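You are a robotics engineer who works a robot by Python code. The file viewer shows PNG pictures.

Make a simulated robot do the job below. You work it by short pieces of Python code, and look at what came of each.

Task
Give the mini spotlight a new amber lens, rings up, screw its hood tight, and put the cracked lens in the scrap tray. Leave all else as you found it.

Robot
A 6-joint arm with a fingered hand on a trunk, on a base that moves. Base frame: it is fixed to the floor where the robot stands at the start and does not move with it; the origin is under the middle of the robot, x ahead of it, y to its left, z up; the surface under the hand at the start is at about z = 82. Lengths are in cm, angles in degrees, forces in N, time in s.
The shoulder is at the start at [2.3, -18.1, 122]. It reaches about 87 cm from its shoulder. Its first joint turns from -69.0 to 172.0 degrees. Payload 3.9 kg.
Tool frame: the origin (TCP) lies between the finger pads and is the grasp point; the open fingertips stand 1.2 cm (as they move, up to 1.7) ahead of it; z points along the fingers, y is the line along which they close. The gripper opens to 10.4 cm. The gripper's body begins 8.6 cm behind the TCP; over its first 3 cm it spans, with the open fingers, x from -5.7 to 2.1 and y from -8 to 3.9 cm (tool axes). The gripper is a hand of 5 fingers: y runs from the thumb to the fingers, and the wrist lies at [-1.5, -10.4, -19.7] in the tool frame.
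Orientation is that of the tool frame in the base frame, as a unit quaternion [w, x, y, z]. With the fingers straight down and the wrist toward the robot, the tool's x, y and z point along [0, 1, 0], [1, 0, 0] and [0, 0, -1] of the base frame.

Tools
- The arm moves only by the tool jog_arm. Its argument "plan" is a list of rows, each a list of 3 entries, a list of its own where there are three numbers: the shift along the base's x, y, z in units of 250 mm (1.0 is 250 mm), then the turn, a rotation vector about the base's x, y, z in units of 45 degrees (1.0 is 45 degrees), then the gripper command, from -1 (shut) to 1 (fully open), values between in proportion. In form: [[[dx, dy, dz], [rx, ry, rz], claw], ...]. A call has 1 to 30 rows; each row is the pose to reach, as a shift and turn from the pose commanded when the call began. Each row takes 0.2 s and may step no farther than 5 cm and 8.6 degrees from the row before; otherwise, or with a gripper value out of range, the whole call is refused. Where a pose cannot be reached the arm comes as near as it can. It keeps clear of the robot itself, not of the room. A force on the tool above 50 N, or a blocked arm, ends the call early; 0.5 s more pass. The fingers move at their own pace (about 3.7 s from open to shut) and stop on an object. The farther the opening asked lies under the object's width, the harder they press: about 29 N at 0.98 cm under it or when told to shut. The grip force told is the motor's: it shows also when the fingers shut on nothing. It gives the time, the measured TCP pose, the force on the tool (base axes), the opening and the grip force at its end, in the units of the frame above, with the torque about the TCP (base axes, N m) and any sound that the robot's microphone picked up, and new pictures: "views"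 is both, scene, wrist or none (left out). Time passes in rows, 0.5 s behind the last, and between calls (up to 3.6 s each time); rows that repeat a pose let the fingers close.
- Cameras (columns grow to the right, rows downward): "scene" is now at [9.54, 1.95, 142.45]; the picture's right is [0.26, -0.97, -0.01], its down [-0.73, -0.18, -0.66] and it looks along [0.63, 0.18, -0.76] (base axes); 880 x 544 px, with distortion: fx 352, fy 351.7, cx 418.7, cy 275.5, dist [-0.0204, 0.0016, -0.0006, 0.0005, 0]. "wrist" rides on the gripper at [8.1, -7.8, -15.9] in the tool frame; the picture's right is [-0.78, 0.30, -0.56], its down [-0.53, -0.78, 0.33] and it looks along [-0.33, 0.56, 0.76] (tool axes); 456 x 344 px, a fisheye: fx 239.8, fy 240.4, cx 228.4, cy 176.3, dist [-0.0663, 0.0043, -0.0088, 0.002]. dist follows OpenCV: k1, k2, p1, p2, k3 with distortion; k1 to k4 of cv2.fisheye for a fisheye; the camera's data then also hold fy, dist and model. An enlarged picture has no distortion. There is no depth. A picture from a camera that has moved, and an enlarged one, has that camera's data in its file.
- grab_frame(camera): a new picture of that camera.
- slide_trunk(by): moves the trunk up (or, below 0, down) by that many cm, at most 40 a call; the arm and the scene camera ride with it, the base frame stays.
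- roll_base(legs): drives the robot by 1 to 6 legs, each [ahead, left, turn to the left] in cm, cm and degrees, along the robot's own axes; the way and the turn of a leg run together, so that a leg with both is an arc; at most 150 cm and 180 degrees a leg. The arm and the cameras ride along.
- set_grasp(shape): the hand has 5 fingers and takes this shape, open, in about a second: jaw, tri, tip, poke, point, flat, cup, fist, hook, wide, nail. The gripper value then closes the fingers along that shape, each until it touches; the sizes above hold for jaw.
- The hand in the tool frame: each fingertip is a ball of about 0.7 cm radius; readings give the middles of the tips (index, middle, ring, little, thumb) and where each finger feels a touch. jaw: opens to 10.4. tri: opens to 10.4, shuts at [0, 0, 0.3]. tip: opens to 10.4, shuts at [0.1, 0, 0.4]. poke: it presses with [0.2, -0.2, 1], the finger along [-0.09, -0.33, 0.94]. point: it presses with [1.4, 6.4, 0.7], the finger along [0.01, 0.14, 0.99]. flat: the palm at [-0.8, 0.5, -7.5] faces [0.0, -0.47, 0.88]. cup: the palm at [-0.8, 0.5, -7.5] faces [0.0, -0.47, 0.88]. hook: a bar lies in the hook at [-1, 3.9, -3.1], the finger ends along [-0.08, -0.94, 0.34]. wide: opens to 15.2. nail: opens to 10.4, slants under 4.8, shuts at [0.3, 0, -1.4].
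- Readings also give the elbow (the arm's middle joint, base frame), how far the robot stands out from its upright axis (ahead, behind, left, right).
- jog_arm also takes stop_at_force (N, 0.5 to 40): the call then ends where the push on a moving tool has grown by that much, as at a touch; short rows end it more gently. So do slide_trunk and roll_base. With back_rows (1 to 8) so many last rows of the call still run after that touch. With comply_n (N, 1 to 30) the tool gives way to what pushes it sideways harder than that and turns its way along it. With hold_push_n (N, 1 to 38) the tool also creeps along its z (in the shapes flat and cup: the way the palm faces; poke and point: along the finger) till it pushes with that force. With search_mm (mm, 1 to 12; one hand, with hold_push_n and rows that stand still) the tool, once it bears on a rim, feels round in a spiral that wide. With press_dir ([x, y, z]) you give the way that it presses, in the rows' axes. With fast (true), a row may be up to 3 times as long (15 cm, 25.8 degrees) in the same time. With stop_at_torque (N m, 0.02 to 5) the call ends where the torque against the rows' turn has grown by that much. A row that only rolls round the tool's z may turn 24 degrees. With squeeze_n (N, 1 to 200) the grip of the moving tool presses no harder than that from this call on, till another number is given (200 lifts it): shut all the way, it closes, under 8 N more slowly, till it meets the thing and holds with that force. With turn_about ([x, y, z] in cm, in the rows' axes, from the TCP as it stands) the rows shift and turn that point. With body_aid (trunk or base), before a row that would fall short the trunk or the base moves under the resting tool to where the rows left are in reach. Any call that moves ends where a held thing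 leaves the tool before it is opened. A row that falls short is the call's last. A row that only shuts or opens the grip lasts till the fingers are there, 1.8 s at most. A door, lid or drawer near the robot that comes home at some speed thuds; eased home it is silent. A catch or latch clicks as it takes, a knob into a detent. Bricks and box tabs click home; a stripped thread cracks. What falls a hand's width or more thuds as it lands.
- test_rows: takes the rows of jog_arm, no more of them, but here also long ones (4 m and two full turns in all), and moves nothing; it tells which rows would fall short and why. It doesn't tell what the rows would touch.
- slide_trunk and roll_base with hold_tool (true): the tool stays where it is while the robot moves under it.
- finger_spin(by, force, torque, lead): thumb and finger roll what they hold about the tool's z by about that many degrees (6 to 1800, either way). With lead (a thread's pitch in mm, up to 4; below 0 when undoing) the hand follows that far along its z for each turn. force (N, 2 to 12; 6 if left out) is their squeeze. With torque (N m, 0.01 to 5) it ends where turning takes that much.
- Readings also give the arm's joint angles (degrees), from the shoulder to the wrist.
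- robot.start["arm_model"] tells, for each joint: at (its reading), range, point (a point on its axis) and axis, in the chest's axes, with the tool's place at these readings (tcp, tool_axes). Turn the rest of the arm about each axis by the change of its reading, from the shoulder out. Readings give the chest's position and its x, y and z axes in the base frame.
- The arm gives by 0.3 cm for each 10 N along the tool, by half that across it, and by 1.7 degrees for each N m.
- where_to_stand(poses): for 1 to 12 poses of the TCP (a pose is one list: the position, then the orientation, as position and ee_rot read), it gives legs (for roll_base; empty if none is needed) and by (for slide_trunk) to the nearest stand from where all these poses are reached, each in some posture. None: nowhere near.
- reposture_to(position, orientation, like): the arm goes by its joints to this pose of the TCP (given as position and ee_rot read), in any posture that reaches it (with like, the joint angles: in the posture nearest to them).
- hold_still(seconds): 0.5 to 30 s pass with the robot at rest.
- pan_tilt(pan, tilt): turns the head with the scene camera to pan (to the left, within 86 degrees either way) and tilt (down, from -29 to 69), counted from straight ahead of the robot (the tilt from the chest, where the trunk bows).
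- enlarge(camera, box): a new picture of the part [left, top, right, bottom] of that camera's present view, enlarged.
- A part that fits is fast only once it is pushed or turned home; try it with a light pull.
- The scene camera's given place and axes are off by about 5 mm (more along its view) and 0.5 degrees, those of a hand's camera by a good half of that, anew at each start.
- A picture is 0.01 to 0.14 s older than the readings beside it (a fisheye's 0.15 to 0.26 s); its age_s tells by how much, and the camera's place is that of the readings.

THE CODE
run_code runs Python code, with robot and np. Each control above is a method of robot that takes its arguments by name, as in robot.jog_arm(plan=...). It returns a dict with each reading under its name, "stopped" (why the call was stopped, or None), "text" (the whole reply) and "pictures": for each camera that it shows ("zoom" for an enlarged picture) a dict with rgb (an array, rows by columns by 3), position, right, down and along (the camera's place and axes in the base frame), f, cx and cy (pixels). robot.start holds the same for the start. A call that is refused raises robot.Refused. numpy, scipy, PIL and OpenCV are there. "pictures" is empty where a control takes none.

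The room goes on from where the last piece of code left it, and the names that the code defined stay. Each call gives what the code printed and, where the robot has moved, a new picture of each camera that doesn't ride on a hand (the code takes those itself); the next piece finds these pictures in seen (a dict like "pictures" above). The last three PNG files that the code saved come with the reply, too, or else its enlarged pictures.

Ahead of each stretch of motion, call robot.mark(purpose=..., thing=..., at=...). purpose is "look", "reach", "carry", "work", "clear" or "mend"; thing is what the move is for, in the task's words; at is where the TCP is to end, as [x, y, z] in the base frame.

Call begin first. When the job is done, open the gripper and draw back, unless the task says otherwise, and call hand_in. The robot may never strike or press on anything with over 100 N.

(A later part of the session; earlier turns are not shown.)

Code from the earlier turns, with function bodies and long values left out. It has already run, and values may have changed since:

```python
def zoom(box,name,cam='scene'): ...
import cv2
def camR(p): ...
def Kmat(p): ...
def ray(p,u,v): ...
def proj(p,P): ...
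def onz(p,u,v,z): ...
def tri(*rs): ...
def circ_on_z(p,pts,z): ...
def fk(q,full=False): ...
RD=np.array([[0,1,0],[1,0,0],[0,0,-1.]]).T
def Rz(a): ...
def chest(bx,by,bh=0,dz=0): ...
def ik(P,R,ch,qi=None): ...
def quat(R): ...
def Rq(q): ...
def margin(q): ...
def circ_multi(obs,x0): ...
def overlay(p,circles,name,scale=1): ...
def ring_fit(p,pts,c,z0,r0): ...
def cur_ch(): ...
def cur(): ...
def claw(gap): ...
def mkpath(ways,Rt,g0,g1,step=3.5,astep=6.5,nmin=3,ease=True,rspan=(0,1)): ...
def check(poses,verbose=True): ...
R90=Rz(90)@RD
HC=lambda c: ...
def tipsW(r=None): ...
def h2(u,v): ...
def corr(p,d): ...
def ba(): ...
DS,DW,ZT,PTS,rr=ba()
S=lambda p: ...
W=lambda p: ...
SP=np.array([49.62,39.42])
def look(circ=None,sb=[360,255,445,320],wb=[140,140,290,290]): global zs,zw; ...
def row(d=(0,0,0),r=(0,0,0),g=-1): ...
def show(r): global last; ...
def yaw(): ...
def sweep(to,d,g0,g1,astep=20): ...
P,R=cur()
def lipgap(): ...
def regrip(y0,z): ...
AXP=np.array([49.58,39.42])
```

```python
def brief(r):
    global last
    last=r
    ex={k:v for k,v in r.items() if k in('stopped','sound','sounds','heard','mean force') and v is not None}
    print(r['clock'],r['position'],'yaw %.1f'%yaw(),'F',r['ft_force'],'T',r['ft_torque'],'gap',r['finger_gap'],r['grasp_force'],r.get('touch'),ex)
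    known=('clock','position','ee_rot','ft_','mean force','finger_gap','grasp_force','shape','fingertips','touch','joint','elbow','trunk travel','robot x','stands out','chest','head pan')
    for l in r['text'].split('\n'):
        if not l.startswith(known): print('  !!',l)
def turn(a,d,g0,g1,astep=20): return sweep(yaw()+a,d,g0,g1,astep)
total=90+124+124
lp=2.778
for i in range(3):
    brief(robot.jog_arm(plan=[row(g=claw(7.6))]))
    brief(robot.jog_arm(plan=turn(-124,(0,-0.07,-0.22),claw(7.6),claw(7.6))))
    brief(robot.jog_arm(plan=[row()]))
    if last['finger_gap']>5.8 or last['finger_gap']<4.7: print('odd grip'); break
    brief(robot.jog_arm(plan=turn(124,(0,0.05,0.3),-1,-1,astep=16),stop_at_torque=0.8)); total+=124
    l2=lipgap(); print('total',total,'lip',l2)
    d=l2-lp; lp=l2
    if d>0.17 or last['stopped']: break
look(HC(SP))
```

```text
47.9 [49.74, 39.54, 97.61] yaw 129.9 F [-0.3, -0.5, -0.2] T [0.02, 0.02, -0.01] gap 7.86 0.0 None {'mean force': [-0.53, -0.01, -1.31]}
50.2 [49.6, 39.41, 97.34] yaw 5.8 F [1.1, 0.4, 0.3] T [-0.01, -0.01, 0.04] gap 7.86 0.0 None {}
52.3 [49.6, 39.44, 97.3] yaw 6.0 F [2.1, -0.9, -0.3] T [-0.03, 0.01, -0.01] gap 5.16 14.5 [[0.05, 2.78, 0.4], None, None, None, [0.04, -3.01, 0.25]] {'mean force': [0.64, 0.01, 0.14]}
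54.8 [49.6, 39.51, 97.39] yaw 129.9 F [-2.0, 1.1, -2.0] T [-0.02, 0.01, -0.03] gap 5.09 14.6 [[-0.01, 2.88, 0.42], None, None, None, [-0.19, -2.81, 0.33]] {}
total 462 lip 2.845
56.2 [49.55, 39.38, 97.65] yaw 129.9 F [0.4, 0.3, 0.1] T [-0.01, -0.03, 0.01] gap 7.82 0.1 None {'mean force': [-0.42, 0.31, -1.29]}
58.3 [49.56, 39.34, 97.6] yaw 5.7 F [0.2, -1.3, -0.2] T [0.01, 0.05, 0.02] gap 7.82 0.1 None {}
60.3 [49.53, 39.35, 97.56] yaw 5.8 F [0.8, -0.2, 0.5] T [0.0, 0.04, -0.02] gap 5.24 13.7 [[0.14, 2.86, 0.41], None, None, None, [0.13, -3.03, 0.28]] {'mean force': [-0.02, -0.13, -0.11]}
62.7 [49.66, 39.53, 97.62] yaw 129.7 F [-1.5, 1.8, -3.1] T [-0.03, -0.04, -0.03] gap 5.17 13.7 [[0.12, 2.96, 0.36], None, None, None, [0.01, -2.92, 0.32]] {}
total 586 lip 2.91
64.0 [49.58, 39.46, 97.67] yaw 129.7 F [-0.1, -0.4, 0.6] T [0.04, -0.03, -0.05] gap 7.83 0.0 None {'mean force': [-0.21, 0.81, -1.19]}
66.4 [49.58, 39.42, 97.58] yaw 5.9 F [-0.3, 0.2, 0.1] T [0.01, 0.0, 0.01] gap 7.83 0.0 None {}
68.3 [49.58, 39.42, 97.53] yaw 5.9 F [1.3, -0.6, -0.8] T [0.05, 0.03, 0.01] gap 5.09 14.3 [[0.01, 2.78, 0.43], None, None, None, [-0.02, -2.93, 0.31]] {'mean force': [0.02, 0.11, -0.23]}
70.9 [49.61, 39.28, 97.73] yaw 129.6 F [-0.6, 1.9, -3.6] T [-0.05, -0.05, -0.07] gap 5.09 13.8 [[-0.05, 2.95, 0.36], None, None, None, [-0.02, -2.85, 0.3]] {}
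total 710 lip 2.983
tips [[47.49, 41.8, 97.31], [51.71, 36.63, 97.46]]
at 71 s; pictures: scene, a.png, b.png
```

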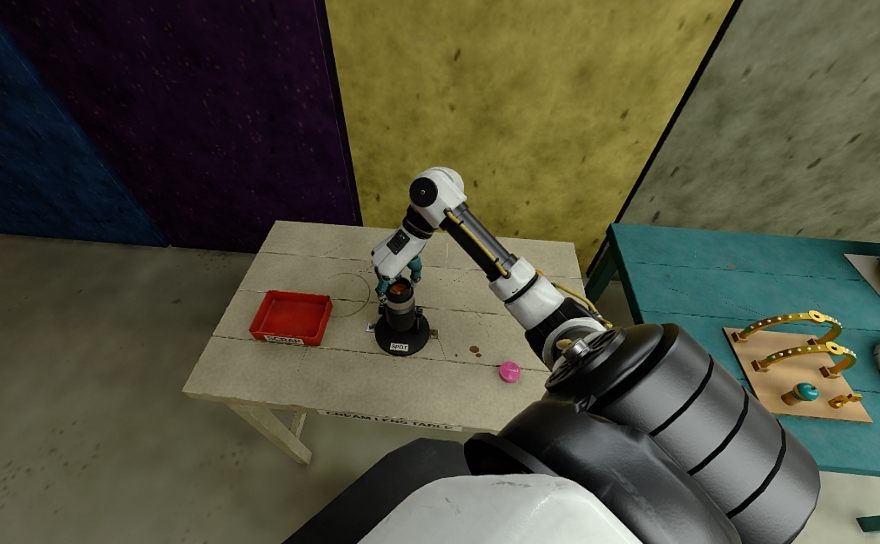

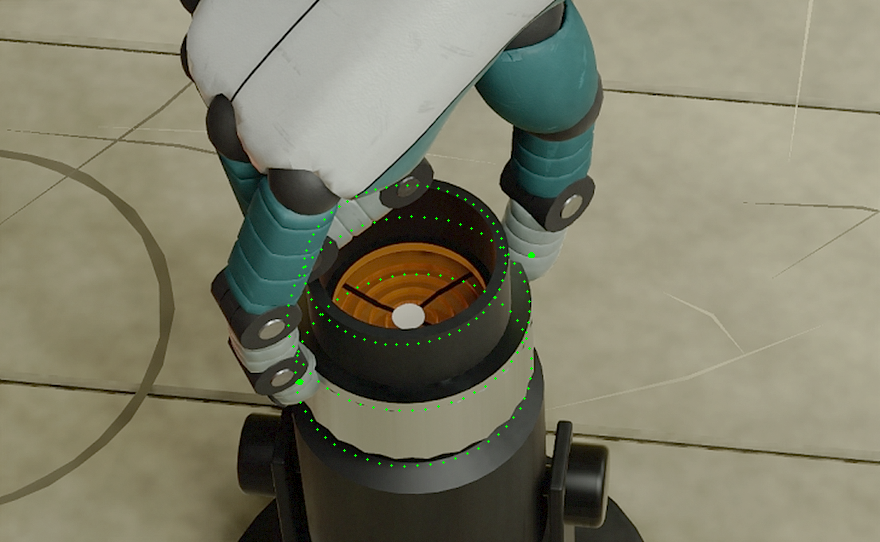

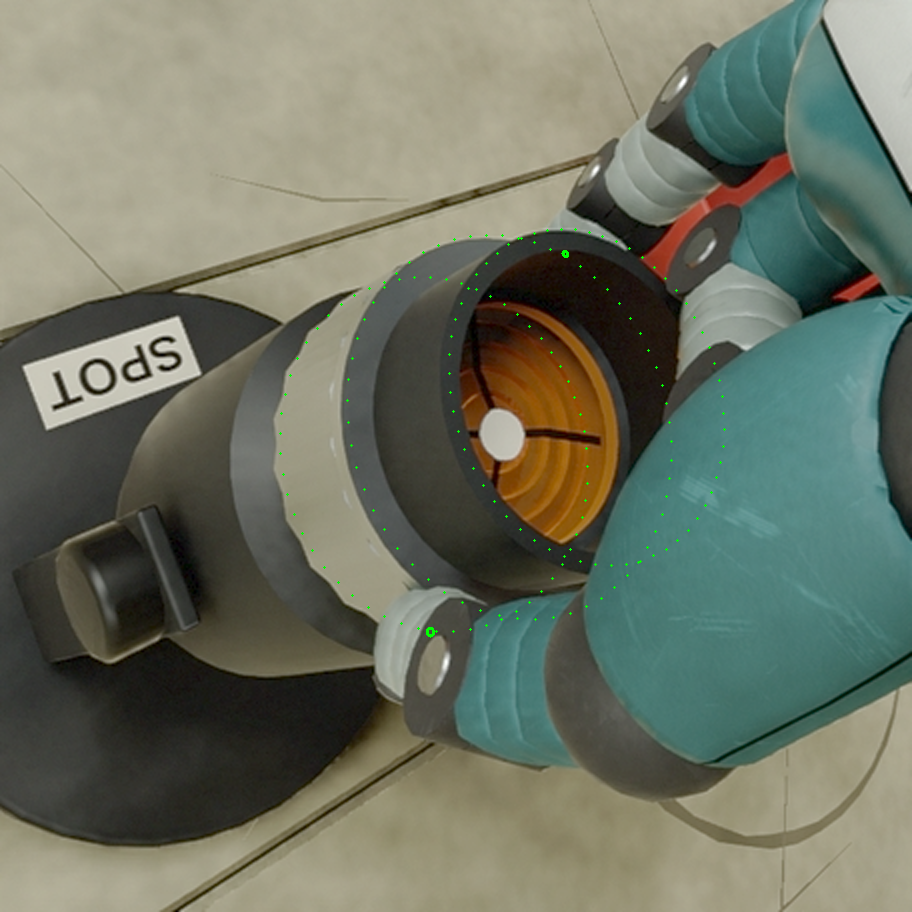

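```python
for i in range(3):
    brief(robot.jog_arm(plan=[row(g=claw(7.6))]))
    brief(robot.jog_arm(plan=turn(-124,(0,-0.06,-0.235),claw(7.6),claw(7.6))))
    brief(robot.jog_arm(plan=[row()]))
    if last['finger_gap']>5.8 or last['finger_gap']<4.7: print('odd grip'); break
    brief(robot.jog_arm(plan=turn(124,(0,0.08,0.3),-1,-1,astep=16),stop_at_torque=0.8)); total+=124
    l2=lipgap(); print('total',total,'lip',l2)
    d=l2-lp; lp=l2
    if d>0.13 or d<0.02 or last['stopped'] or last['ft_force'][2]>-1.3: break
look(HC(SP))
```

```text
72.2 [49.68, 39.35, 97.88] yaw 129.6 F [-0.2, 0.5, 0.1] T [0.01, 0.03, 0.02] gap 7.79 0.1 None {'mean force': [-0.24, 0.58, -1.54]}
74.4 [49.57, 39.29, 97.74] yaw 5.7 F [-0.1, 0.7, 0.4] T [0.0, -0.04, 0.0] gap 7.79 0.0 None {}
76.1 [49.53, 39.23, 97.64] yaw 5.8 F [0.3, -0.5, 0.1] T [0.0, 0.04, -0.04] gap 5.22 14.7 [[0.13, 2.86, 0.38], None, None, None, [0.09, -3.01, 0.31]] {'mean force': [0.35, -0.23, 0.16]}
78.5 [49.67, 39.56, 97.72] yaw 129.9 F [-0.2, 2.8, -1.5] T [-0.01, 0.0, -0.04] gap 5.17 14.3 [[-0.03, 2.92, 0.47], None, None, None, [0.01, -2.96, 0.25]] {}
total 834 lip 3.018
79.9 [49.53, 39.41, 97.84] yaw 129.8 F [-1.0, 0.5, 1.0] T [-0.01, -0.02, 0.0] gap 7.81 0.0 None {'mean force': [-0.33, 0.98, -0.96]}
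82.2 [49.63, 39.19, 97.84] yaw 5.8 F [0.6, 0.1, -0.1] T [-0.03, 0.0, 0.0] gap 7.81 0.1 None {}
84.2 [49.7, 39.32, 97.65] yaw 5.9 F [1.9, 0.4, -0.5] T [-0.02, 0.04, 0.03] gap 5.14 13.9 [[0.02, 2.73, 0.37], None, None, None, [0.03, -3.0, 0.4]] {'mean force': [0.32, 0.12, -0.06]}
86.7 [49.63, 39.61, 97.82] yaw 130.0 F [-0.4, 3.8, -3.3] T [0.05, -0.03, -0.01] gap 5.1 14.5 [[0.1, 2.97, 0.46], None, None, None, [0.03, -2.93, 0.33]] {}
total 958 lip 3.05
88.9 [49.59, 39.46, 97.87] yaw 129.9 F [1.1, -0.4, -0.3] T [0.01, -0.01, -0.04] gap 7.82 0.1 None {'mean force': [-0.32, 0.86, -0.32]}
91.1 [49.61, 39.43, 97.8] yaw 5.9 F [0.3, -1.1, -1.3] T [0.01, 0.03, 0.02] gap 7.82 0.0 None {}
93.0 [49.57, 39.28, 97.64] yaw 5.8 F [0.7, -1.3, -0.2] T [-0.01, 0.03, -0.06] gap 5.2 13.6 [[0.09, 2.89, 0.42], None, None, None, [0.08, -3.0, 0.3]] {'mean force': [0.02, -0.19, 0.06]}
95.6 [49.6, 39.74, 97.82] yaw 130.0 F [2.8, 1.9, -3.4] T [-0.05, -0.05, -0.05] gap 5.14 13.6 [[0.02, 2.96, 0.42], None, None, None, [0.0, -2.88, 0.31]] {}
total 1082 lip 3.097
tips [[47.4, 42.32, 97.45], [51.76, 37.12, 97.55]]
at 96 s; pictures: scene, a.png, b.png
```

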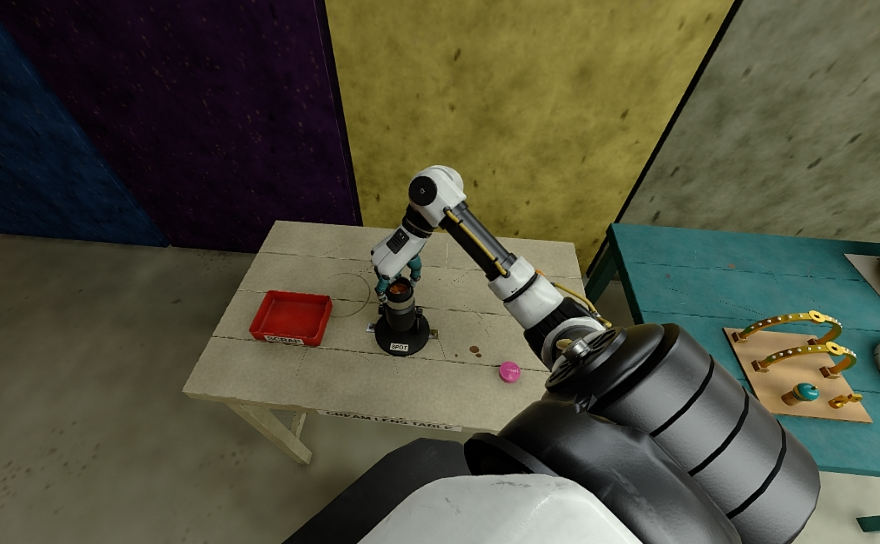

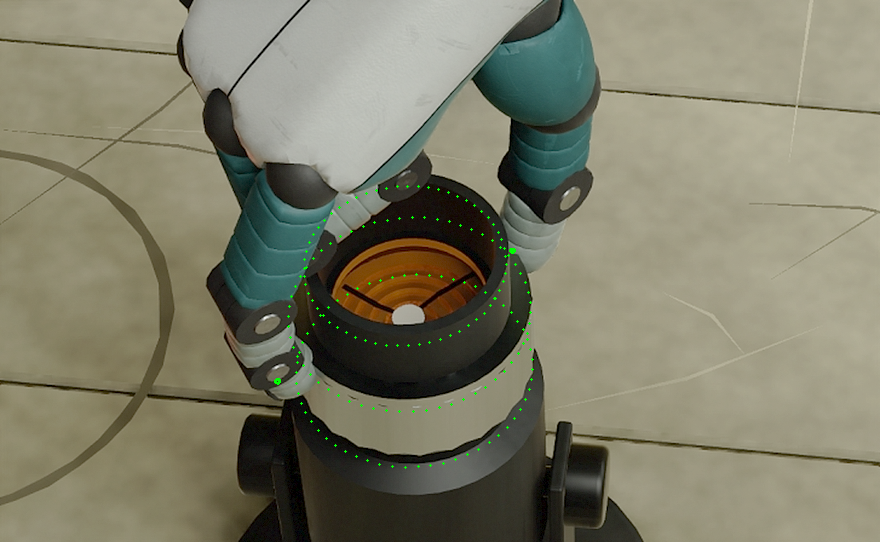

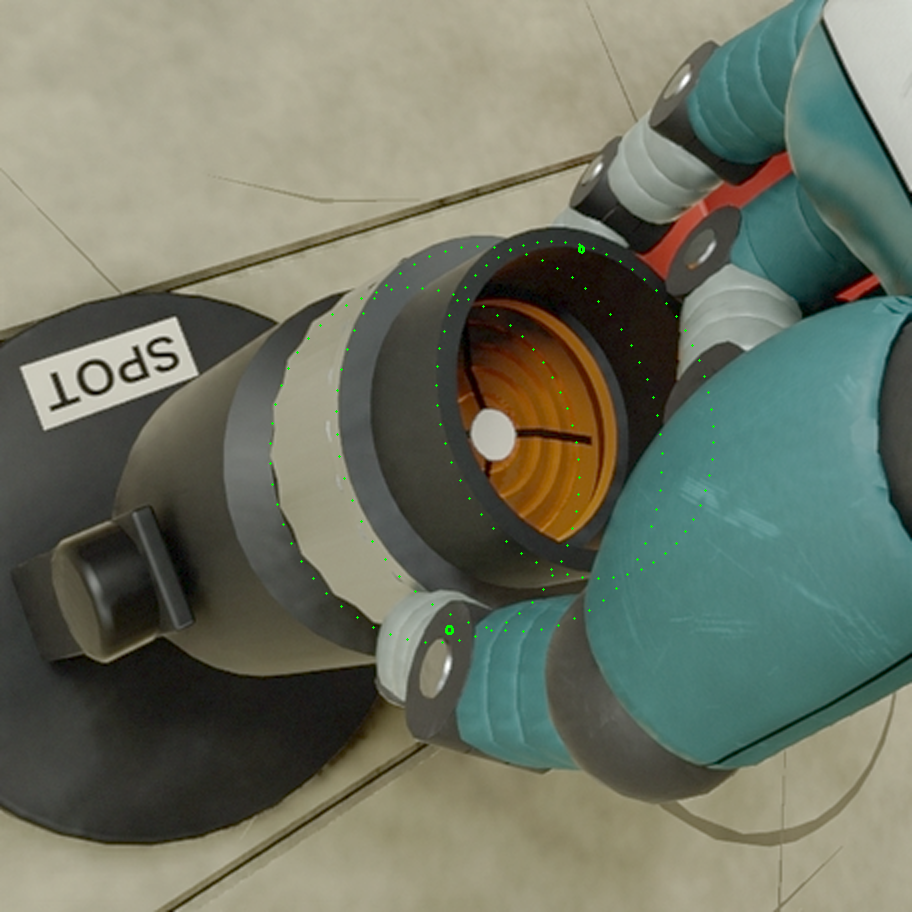

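```python
def rise():
    z=S(robot.enlarge(camera='scene',box=[378,282,420,318])['pictures']['zoom']); im=z['rgb'].astype(float).mean(2)
    dirc=z['position'][:2]-SP; dirc/=np.linalg.norm(dirc)
    hs=np.arange(96.8,99.6,0.01); out=[]
    for a in (-5,3,10,17,25):
        c=SP+2.95*(Rz(a)[:2,:2]@dirc)
        uv=proj(z,np.c_[np.tile(c,(len(hs),1)),hs]).astype(np.float32)
        v=cv2.remap(im.astype(np.float32),uv[None,:,0],uv[None,:,1],cv2.INTER_LINEAR)[0]
        g=v[8:]-v[:-8]; out.append(hs[4+np.argmin(g)])
    return round(float(np.median(out))-97.55,3)
lp=rise(); print(lp)
for i in range(3):
    brief(robot.jog_arm(plan=[row(g=claw(7.6))]))
    brief(robot.jog_arm(plan=turn(-124,(0,-0.02 if i==0 else -0.08,-0.235),claw(7.6),claw(7.6))))
    brief(robot.jog_arm(plan=[row()]))
    if last['finger_gap']>5.8 or last['finger_gap']<4.7: print('odd grip'); break
    brief(robot.jog_arm(plan=turn(124,(0,0.08,0.3),-1,-1,astep=16),stop_at_torque=0.8)); total+=124
    l2=rise(); print('total',total,'rise',l2)
    d=l2-lp; lp=l2
    if d>0.13 or d<0.02 or last['stopped'] or last['ft_force'][2]>-1.3: break
look(HC(SP))
```

```text
0.51
97.3 [49.61, 39.6, 97.82] yaw 129.9 F [-0.1, -0.5, -0.4] T [0.0, -0.02, -0.02] gap 7.6 0.1 None {'mean force': [0.75, 0.61, -0.77]}
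99.7 [49.69, 39.26, 97.79] yaw 6.0 F [-0.1, 0.1, 0.1] T [0.01, -0.01, -0.03] gap 7.57 0.1 None {}
101.4 [49.71, 39.28, 97.78] yaw 6.0 F [1.7, -0.1, -0.2] T [-0.01, -0.06, 0.01] gap 5.11 14.2 [[0.0, 2.75, 0.39], None, None, None, [-0.02, -2.95, 0.35]] {'mean force': [0.58, 0.32, 0.07]}
104.1 [49.58, 39.5, 98.05] yaw 130.1 F [-2.3, 0.8, -0.3] T [0.03, 0.01, 0.06] gap 5.07 14.3 [[0.01, 2.81, 0.44], None, None, None, [-0.04, -3.01, 0.33]] {}
total 1206 rise 0.71
tips [[47.57, 42.03, 97.61], [51.87, 36.88, 97.7]]
at 104 s; pictures: scene, a.png, b.png
```

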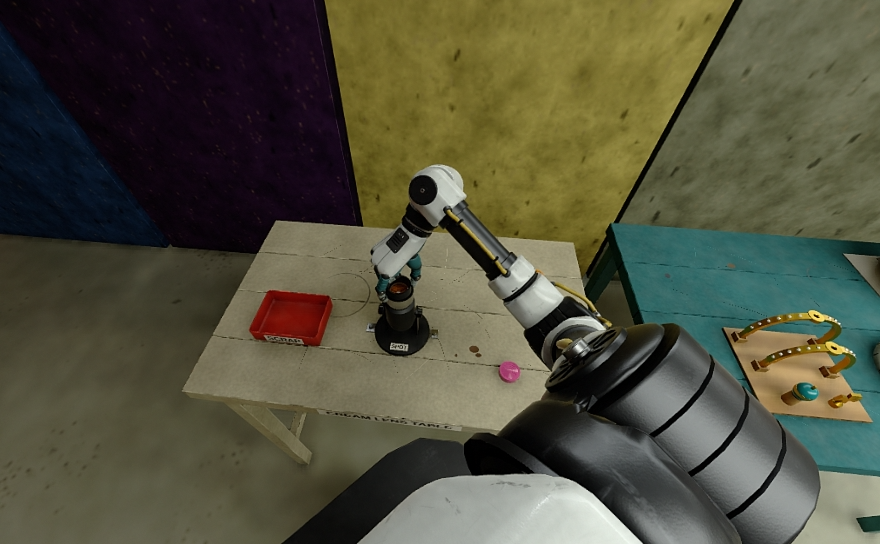

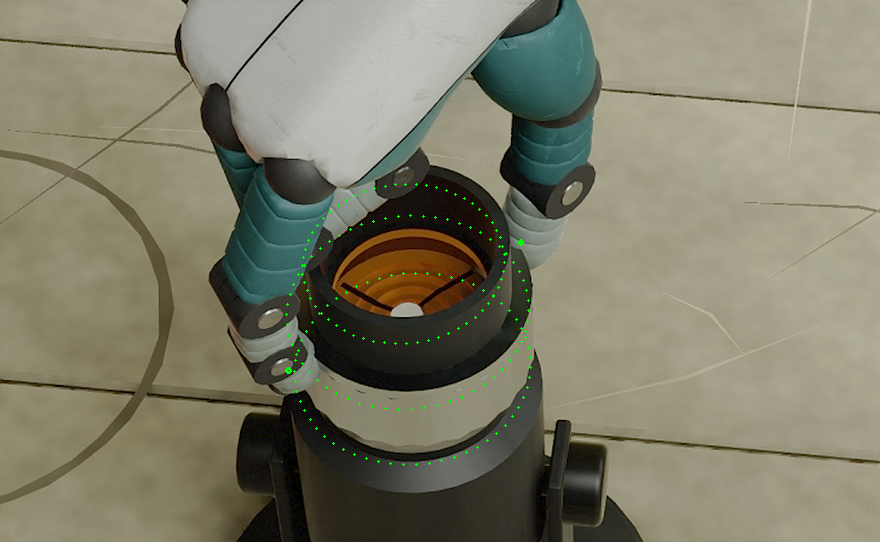

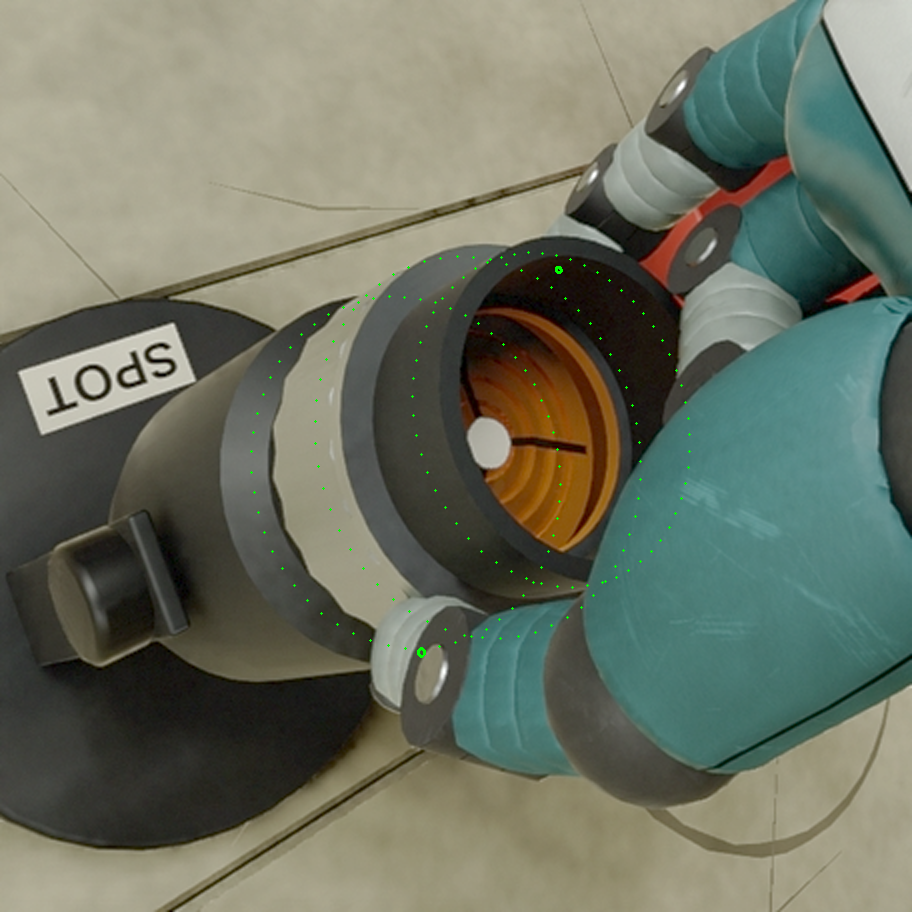

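```python
REST=np.array([57.0,24.0])
robot.mark(purpose='carry',thing='hood',at=[*REST,84.3])
brief(robot.jog_arm(plan=[row((-0.07,0.02,h)) for h in (0.3,0.8,1.4,2.0,2.7,3.4)],stop_at_force=6))
look([(*SP,97.37,2.2)],sb=[360,245,445,320])
```

```text
105.8 [49.38, 39.51, 100.06] yaw 130.0 F [0.2, 0.4, -0.7] T [0.03, 0.0, 0.03] gap 4.19 14.4 [[-0.02, 2.32, 0.43], None, None, None, [-0.1, -2.51, 0.3]] {'stopped': "stopped in row 5: the force on the tool changed by as much as was asked; the commanded pose now lies on the row's line, as far along as the tool got"}
  !! stopped in row 5: the force on the tool changed by as much as was asked; the commanded pose now lies on the row's line, as far along as the tool got
tips [[47.57, 41.48, 99.67], [51.41, 37.31, 99.77]]
at 106 s; pictures: scene, a.png, b.png
```

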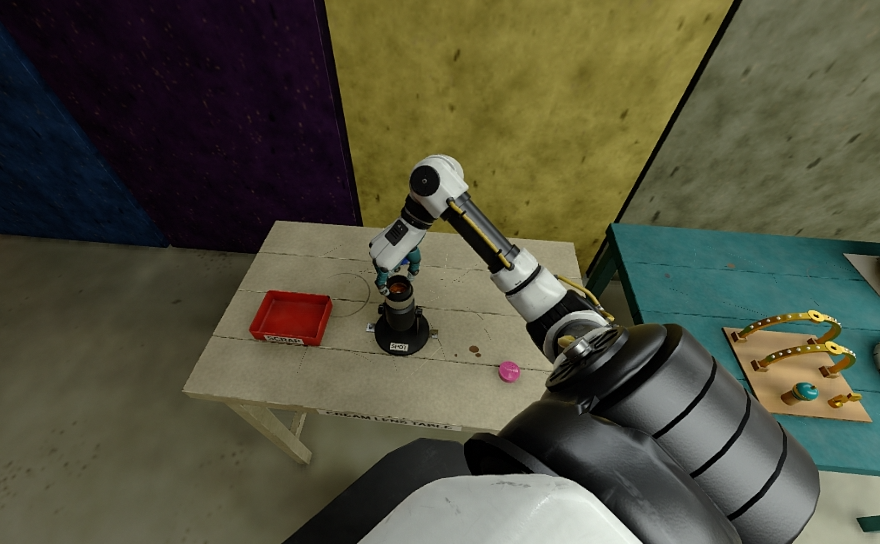

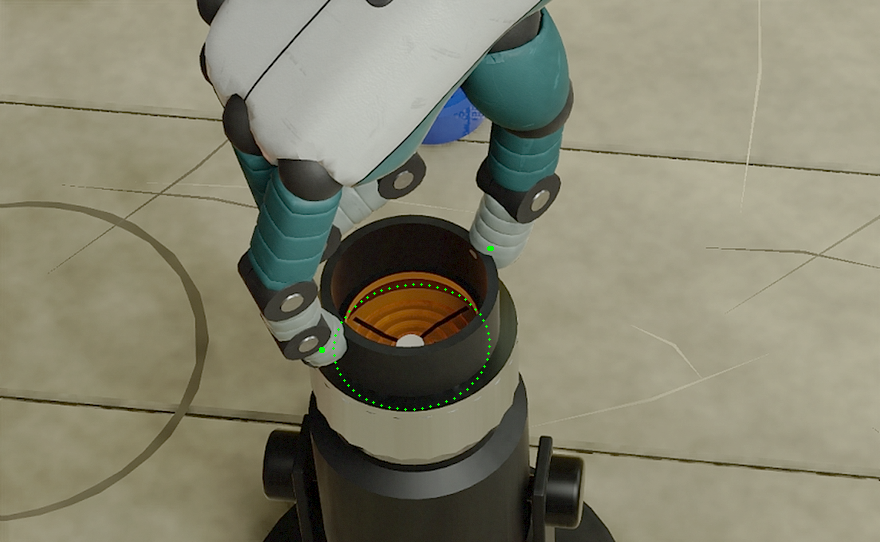

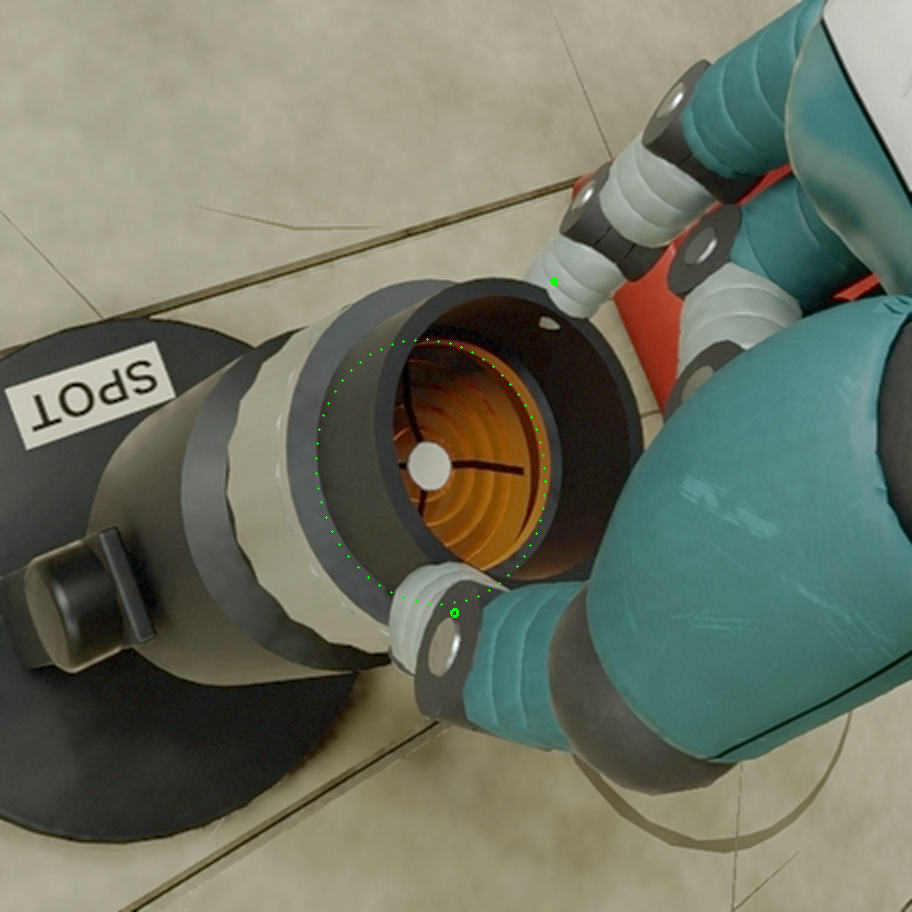

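```python
print(rise())
zz=S(zoom([378,270,422,320],'c'))
def HCr(c,h): return [(*c,99.5+h,2.41),(*c,97.55+h,2.95),(*c,95.2+h,2.95)]
overlay(zz,HCr(SP,0.65)+[(*SP,97.37,.39)],'a')
zz2=S(zoom([380,290,420,318],'c')); overlay(zz2,[],'c')
zw=W(zoom([165,175,260,260],'b','wrist')); overlay(zw,HCr(SP,0.65)+[(*SP,97.37,.39)],'b',2)
```

```text
0.7
at 106 s; pictures: a.png, c.png, b.png
```

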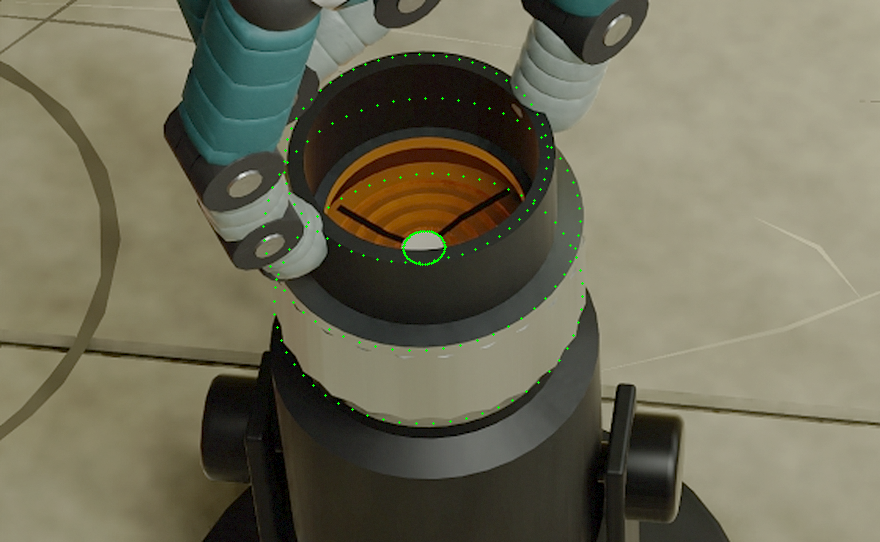

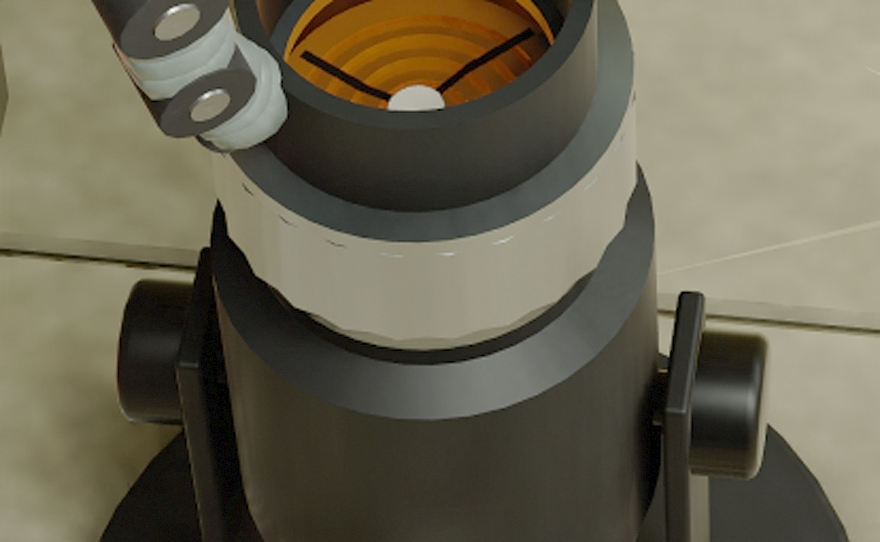

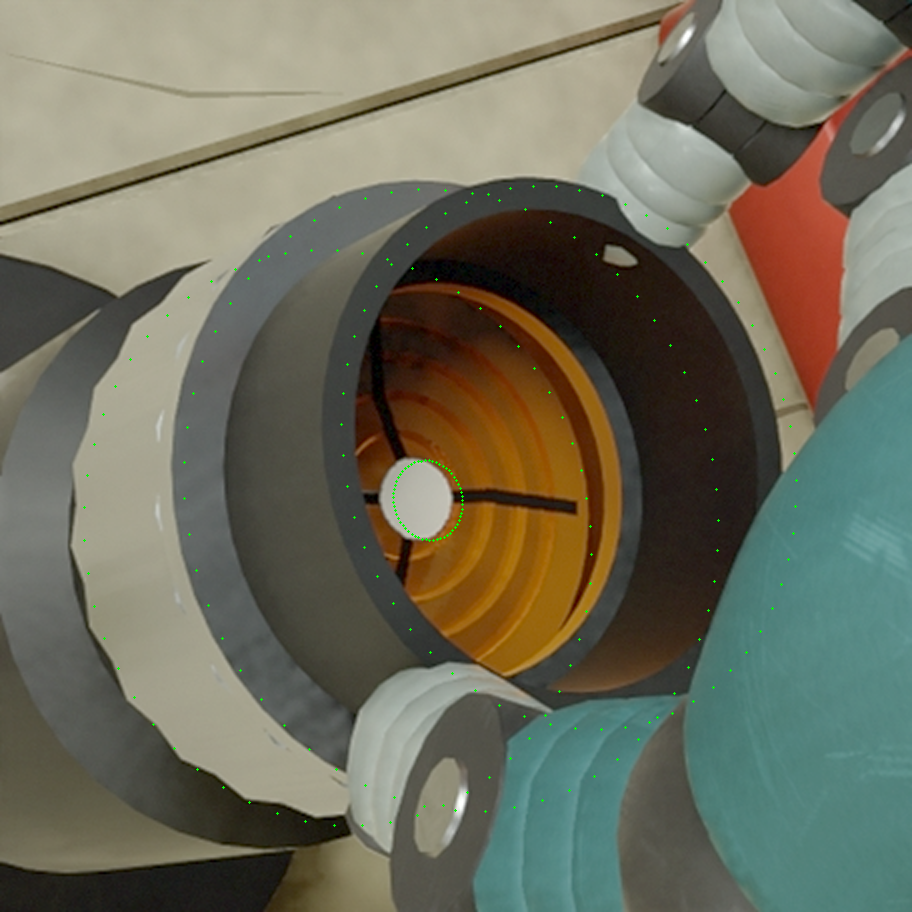

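```python
robot.mark(purpose='mend',thing='hood',at=[49.5,39.5,100.4])
brief(robot.jog_arm(plan=[row((0.03,0,h)) for h in (0.15,0.3,0.3,0.3)]))
print(rise())
look(HCr(SP,0.7),sb=[360,245,445,320])
```

```text
106.8 [49.58, 39.54, 100.28] yaw 130.0 F [-0.5, 0.2, -1.3] T [0.0, -0.01, 0.01] gap 4.23 13.8 [[0.11, 2.32, 0.48], None, None, None, [-0.02, -2.47, 0.32]] {'mean force': [0.03, 0.5, -0.47]}
1.01
tips [[47.77, 41.51, 99.89], [51.52, 37.25, 99.99]]
at 107 s; pictures: scene, a.png, b.png
```

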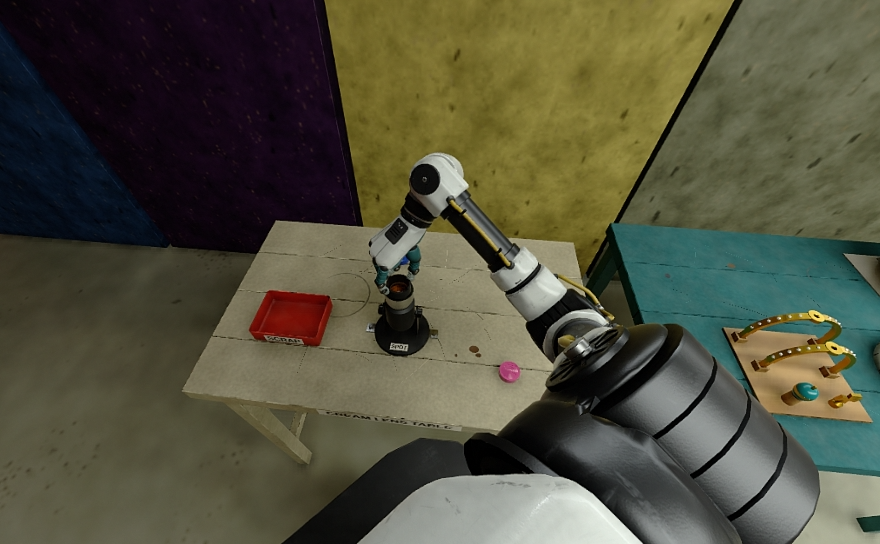

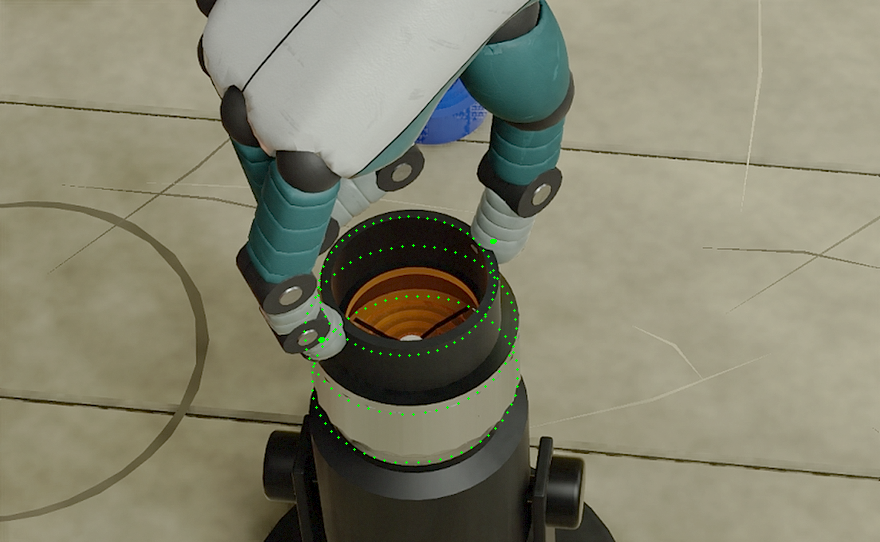

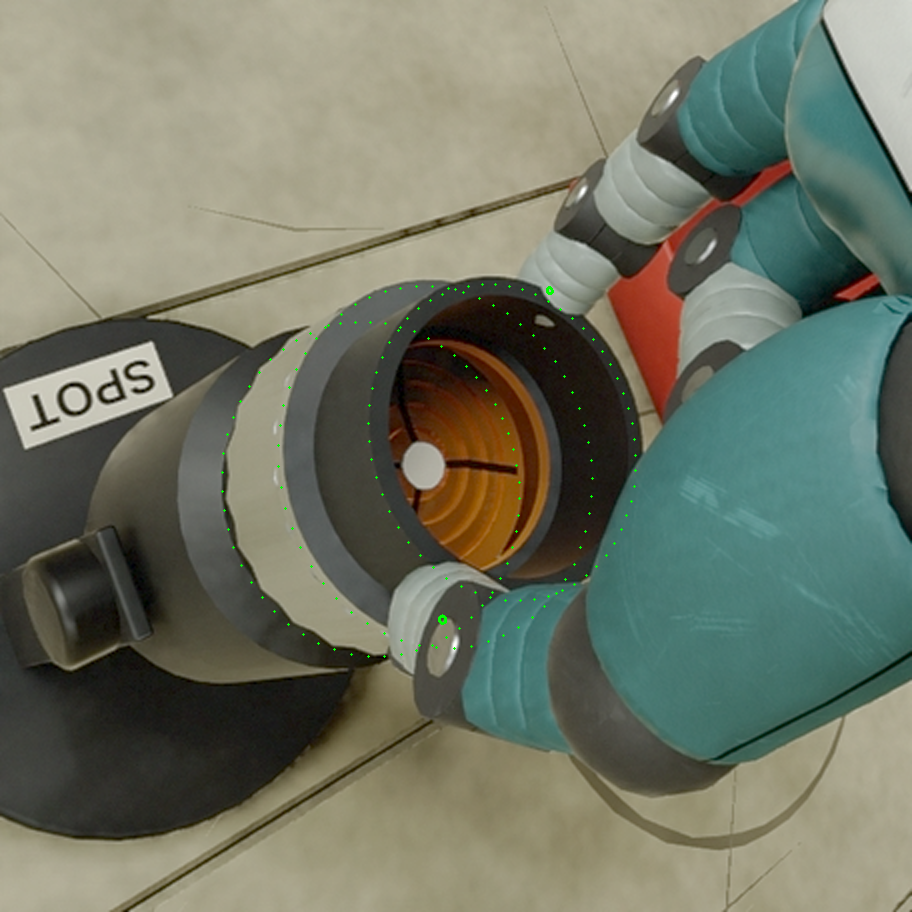

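```python
robot.mark(purpose='carry',thing='hood',at=[*REST,86.3])
brief(robot.jog_arm(plan=[row((0,0.02,h)) for h in np.arange(0.15,2.3,0.15)],stop_at_force=2.5))
look([(*SP,97.37,2.2)],sb=[360,245,445,320])
```

```text
110.3 [49.63, 39.53, 102.44] yaw 130.0 F [-0.6, -0.4, -0.7] T [0.03, 0.02, 0.0] gap 4.23 14.5 [[0.12, 2.25, 0.44], None, None, None, [0.25, -2.46, 0.29]] {}
tips [[47.82, 41.5, 102.05], [51.45, 37.09, 102.18]]
at 110 s; pictures: scene, a.png, b.png
```

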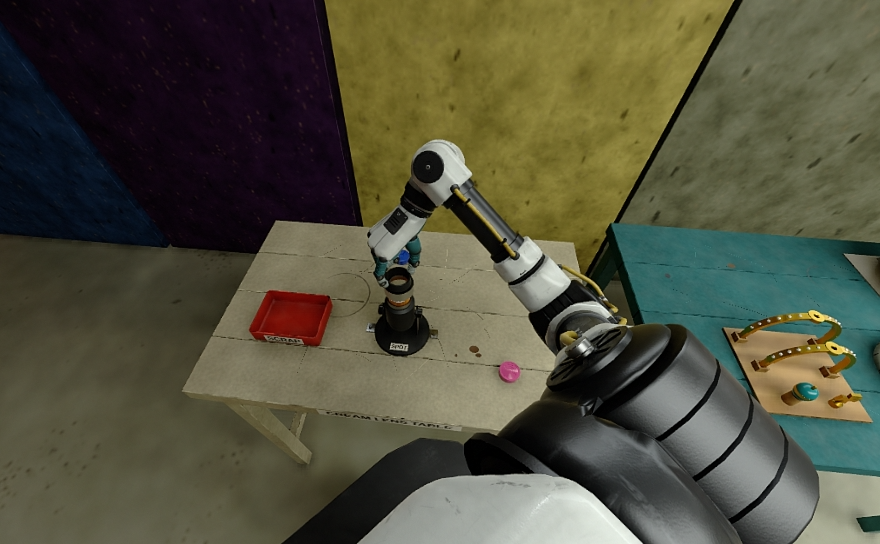

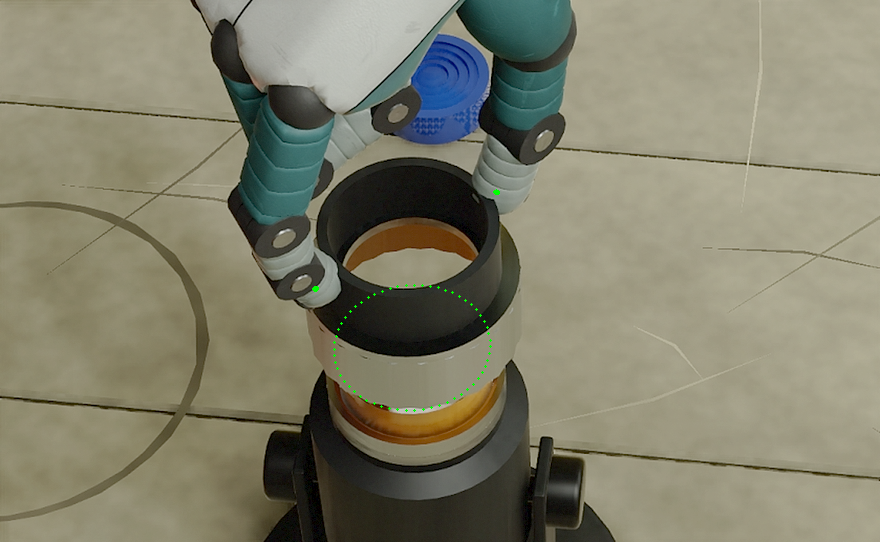

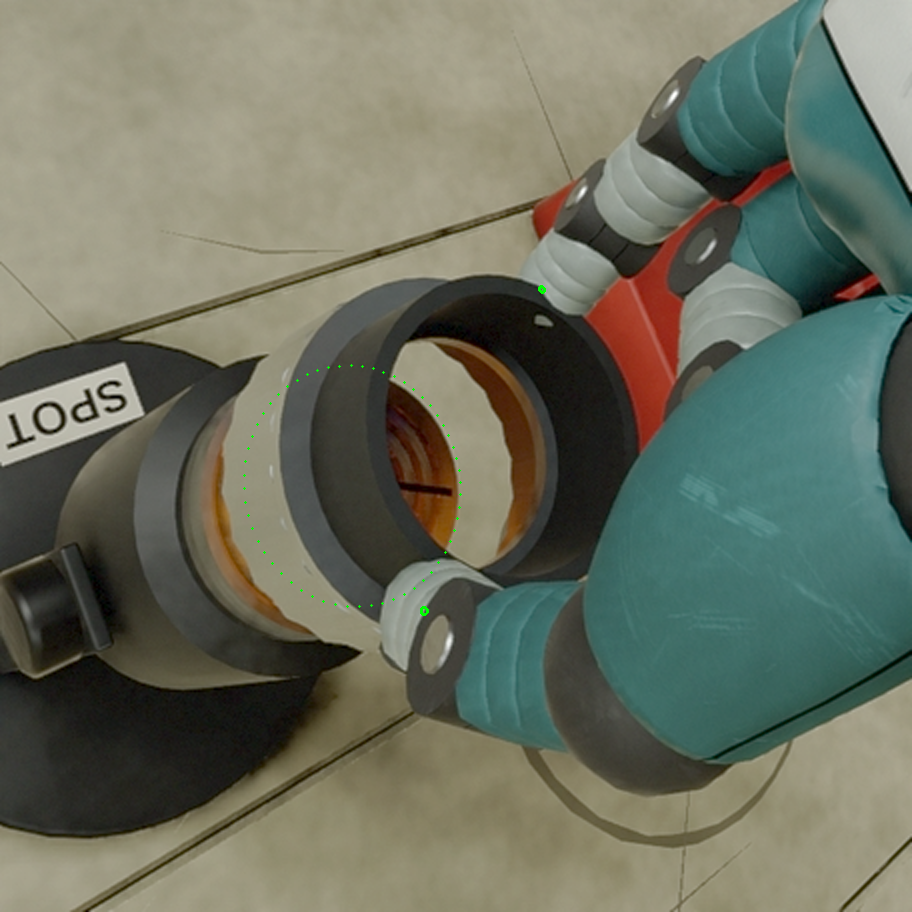

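```python
P,R=cur()
REST=np.array([57.0,24.0])
rows,poses=mkpath([(50,38.5,106.5),(56,25,108),(*REST,97),(*REST,87.3)],R90,-1,-1,step=2.6)
check(poses); t=robot.test_rows(plan=rows)['text']; print(t)
if t.startswith('every'):
    brief(robot.jog_arm(plan=rows))
    look(HCr(REST,ZT+1-95.2),sb=[430,265,515,335])
```

```text
[ 49.7  39.4 102.8] [  19.   40.    0.  108.   82. -105.  -56.] 0.0 9.6 [ 36.  12. 111.]
[ 49.9  38.8 103.6] [  19.   42.    0.  109.   84. -104.  -54.] 0.0 11.3 [ 37.  10. 112.]
[ 50.5  37.5 104.4] [  17.   47.    0.  110.   87. -100.  -52.] 0.0 15.2 [ 37.   8. 114.]
[ 51.4  35.4 105. ] [ 14.  55.   0. 110.  92. -93. -52.] 0.0 21.8 [ 38.   5. 116.]
[ 52.5  33.2 105. ] [  9.  63.   0. 110.  97. -85. -53.] 0.0 29.9 [ 38.   1. 120.]
[ 53.4  31.  104.4] [  3.  71.   0. 109. 103. -76. -55.] 0.0 35.1 [ 38.  -1. 124.]
[ 54.4  29.  103.3] [ -5.  79.   0. 107. 109. -67. -58.] 0.0 36.9 [ 38.  -3. 127.]
[ 55.2  27.4 101.7] [-12.  85.   0. 105. 114. -59. -62.] 0.0 39.0 [ 39.  -3. 130.]
[55.8 26.1 99.7] [-17.  86.   0. 103. 117. -54. -64.] 0.0 41.2 [ 39.  -3. 131.]
[56.3 25.2 97.5] [-18.  83.   0. 101. 114. -52. -63.] 0.0 42.8 [ 38.  -4. 129.]
[56.6 24.6 95.2] [-17.  78.   0. 100. 109. -52. -61.] 0.0 44.4 [ 37.  -4. 127.]
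[56.8 24.2 92.8] [-16.  73.   0.  98. 103. -53. -59.] 0.0 46.0 [ 36.  -4. 124.]
[57.  24.1 90.4] [-15.  68.   0.  96.  97. -53. -57.] 0.0 47.7 [ 35.  -3. 121.]
[57.  24.  88.7] [-14.  64.   0.  95.  93. -53. -56.] 0.0 49.2 [ 34.  -3. 119.]
[57.  24.  87.6] [-14.  62.   0.  94.  91. -53. -55.] 0.0 50.1 [ 34.  -3. 118.]
[57.  24.  87.3] [-14.  61.   0.  94.  90. -53. -55.] 0.0 50.4 [ 33.  -3. 118.]
every row is in reach
fingertips at the last pose, as now bent (base frame): [[56.8, 26.7, 87.0], [57.8, 23.8, 93.3], [59.4, 23.6, 93.9], [60.6, 23.4, 94.5], [56.7, 21.0, 87.1]]
113.9 [56.83, 24.0, 87.33] yaw 90.0 F [0.2, 0.1, -0.8] T [0.03, 0.0, 0.0] gap 4.22 14.0 [[0.09, 2.27, 0.41], None, None, None, [0.01, -2.42, 0.28]] {}
tips [[56.71, 26.67, 86.95], [56.74, 20.99, 87.02]]
at 114 s; pictures: scene, a.png, b.png
```

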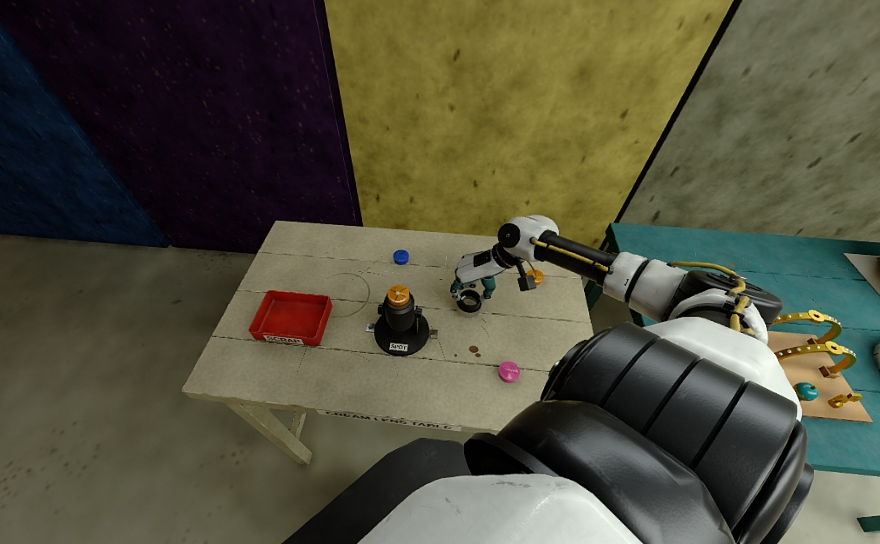

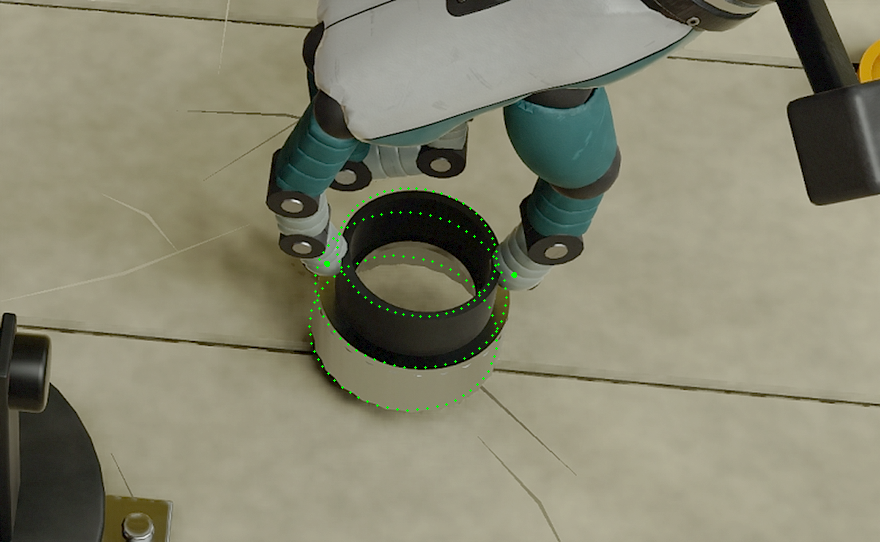

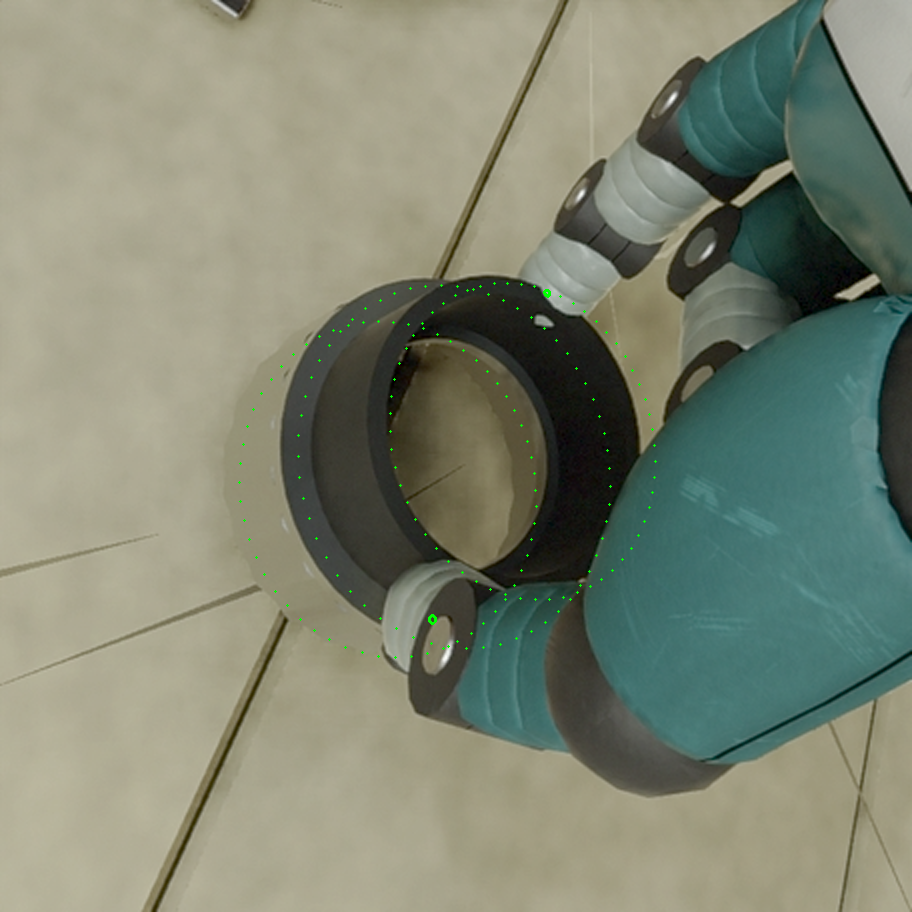

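```python
brief(robot.jog_arm(plan=[row((0,0,-h)) for h in (0.3,0.6,0.8,0.95,1.1,1.25,1.4,1.55,1.7)],stop_at_force=2.0))
Phood,Rhood=cur()
if last['stopped']:
    robot.mark(purpose='clear',thing='hood',at=Phood.tolist())
    brief(robot.jog_arm(plan=[row(g=claw(7.2))]))
look(HCr(REST,ZT-95.2),sb=[430,265,515,335])
zl=S(zoom([378,278,422,320],'c')); overlay(zl,[(*SP,97.37,2.17)],'c')
```

```text
116.0 [56.83, 24.04, 86.2] yaw 90.0 F [-0.1, -0.8, 1.2] T [-0.04, -0.01, -0.01] gap 4.23 14.4 [[0.12, 2.29, 0.53], None, None, None, [-0.04, -2.47, 0.32]] {'stopped': "stopped in row 8: the force on the tool changed by as much as was asked; the commanded pose now lies on the row's line, as far along as the tool got"}
  !! stopped in row 8: the force on the tool changed by as much as was asked; the commanded pose now lies on the row's line, as far along as the tool got
117.5 [56.84, 24.04, 86.17] yaw 90.0 F [-0.2, 0.3, -0.6] T [0.0, 0.03, 0.0] gap 7.32 0.0 None {'mean force': [-0.17, 0.08, 0.08]}
tips [[56.83, 28.32, 85.84], [56.86, 19.59, 85.85]]
at 118 s; pictures: scene, a.png, b.png, c.png
```

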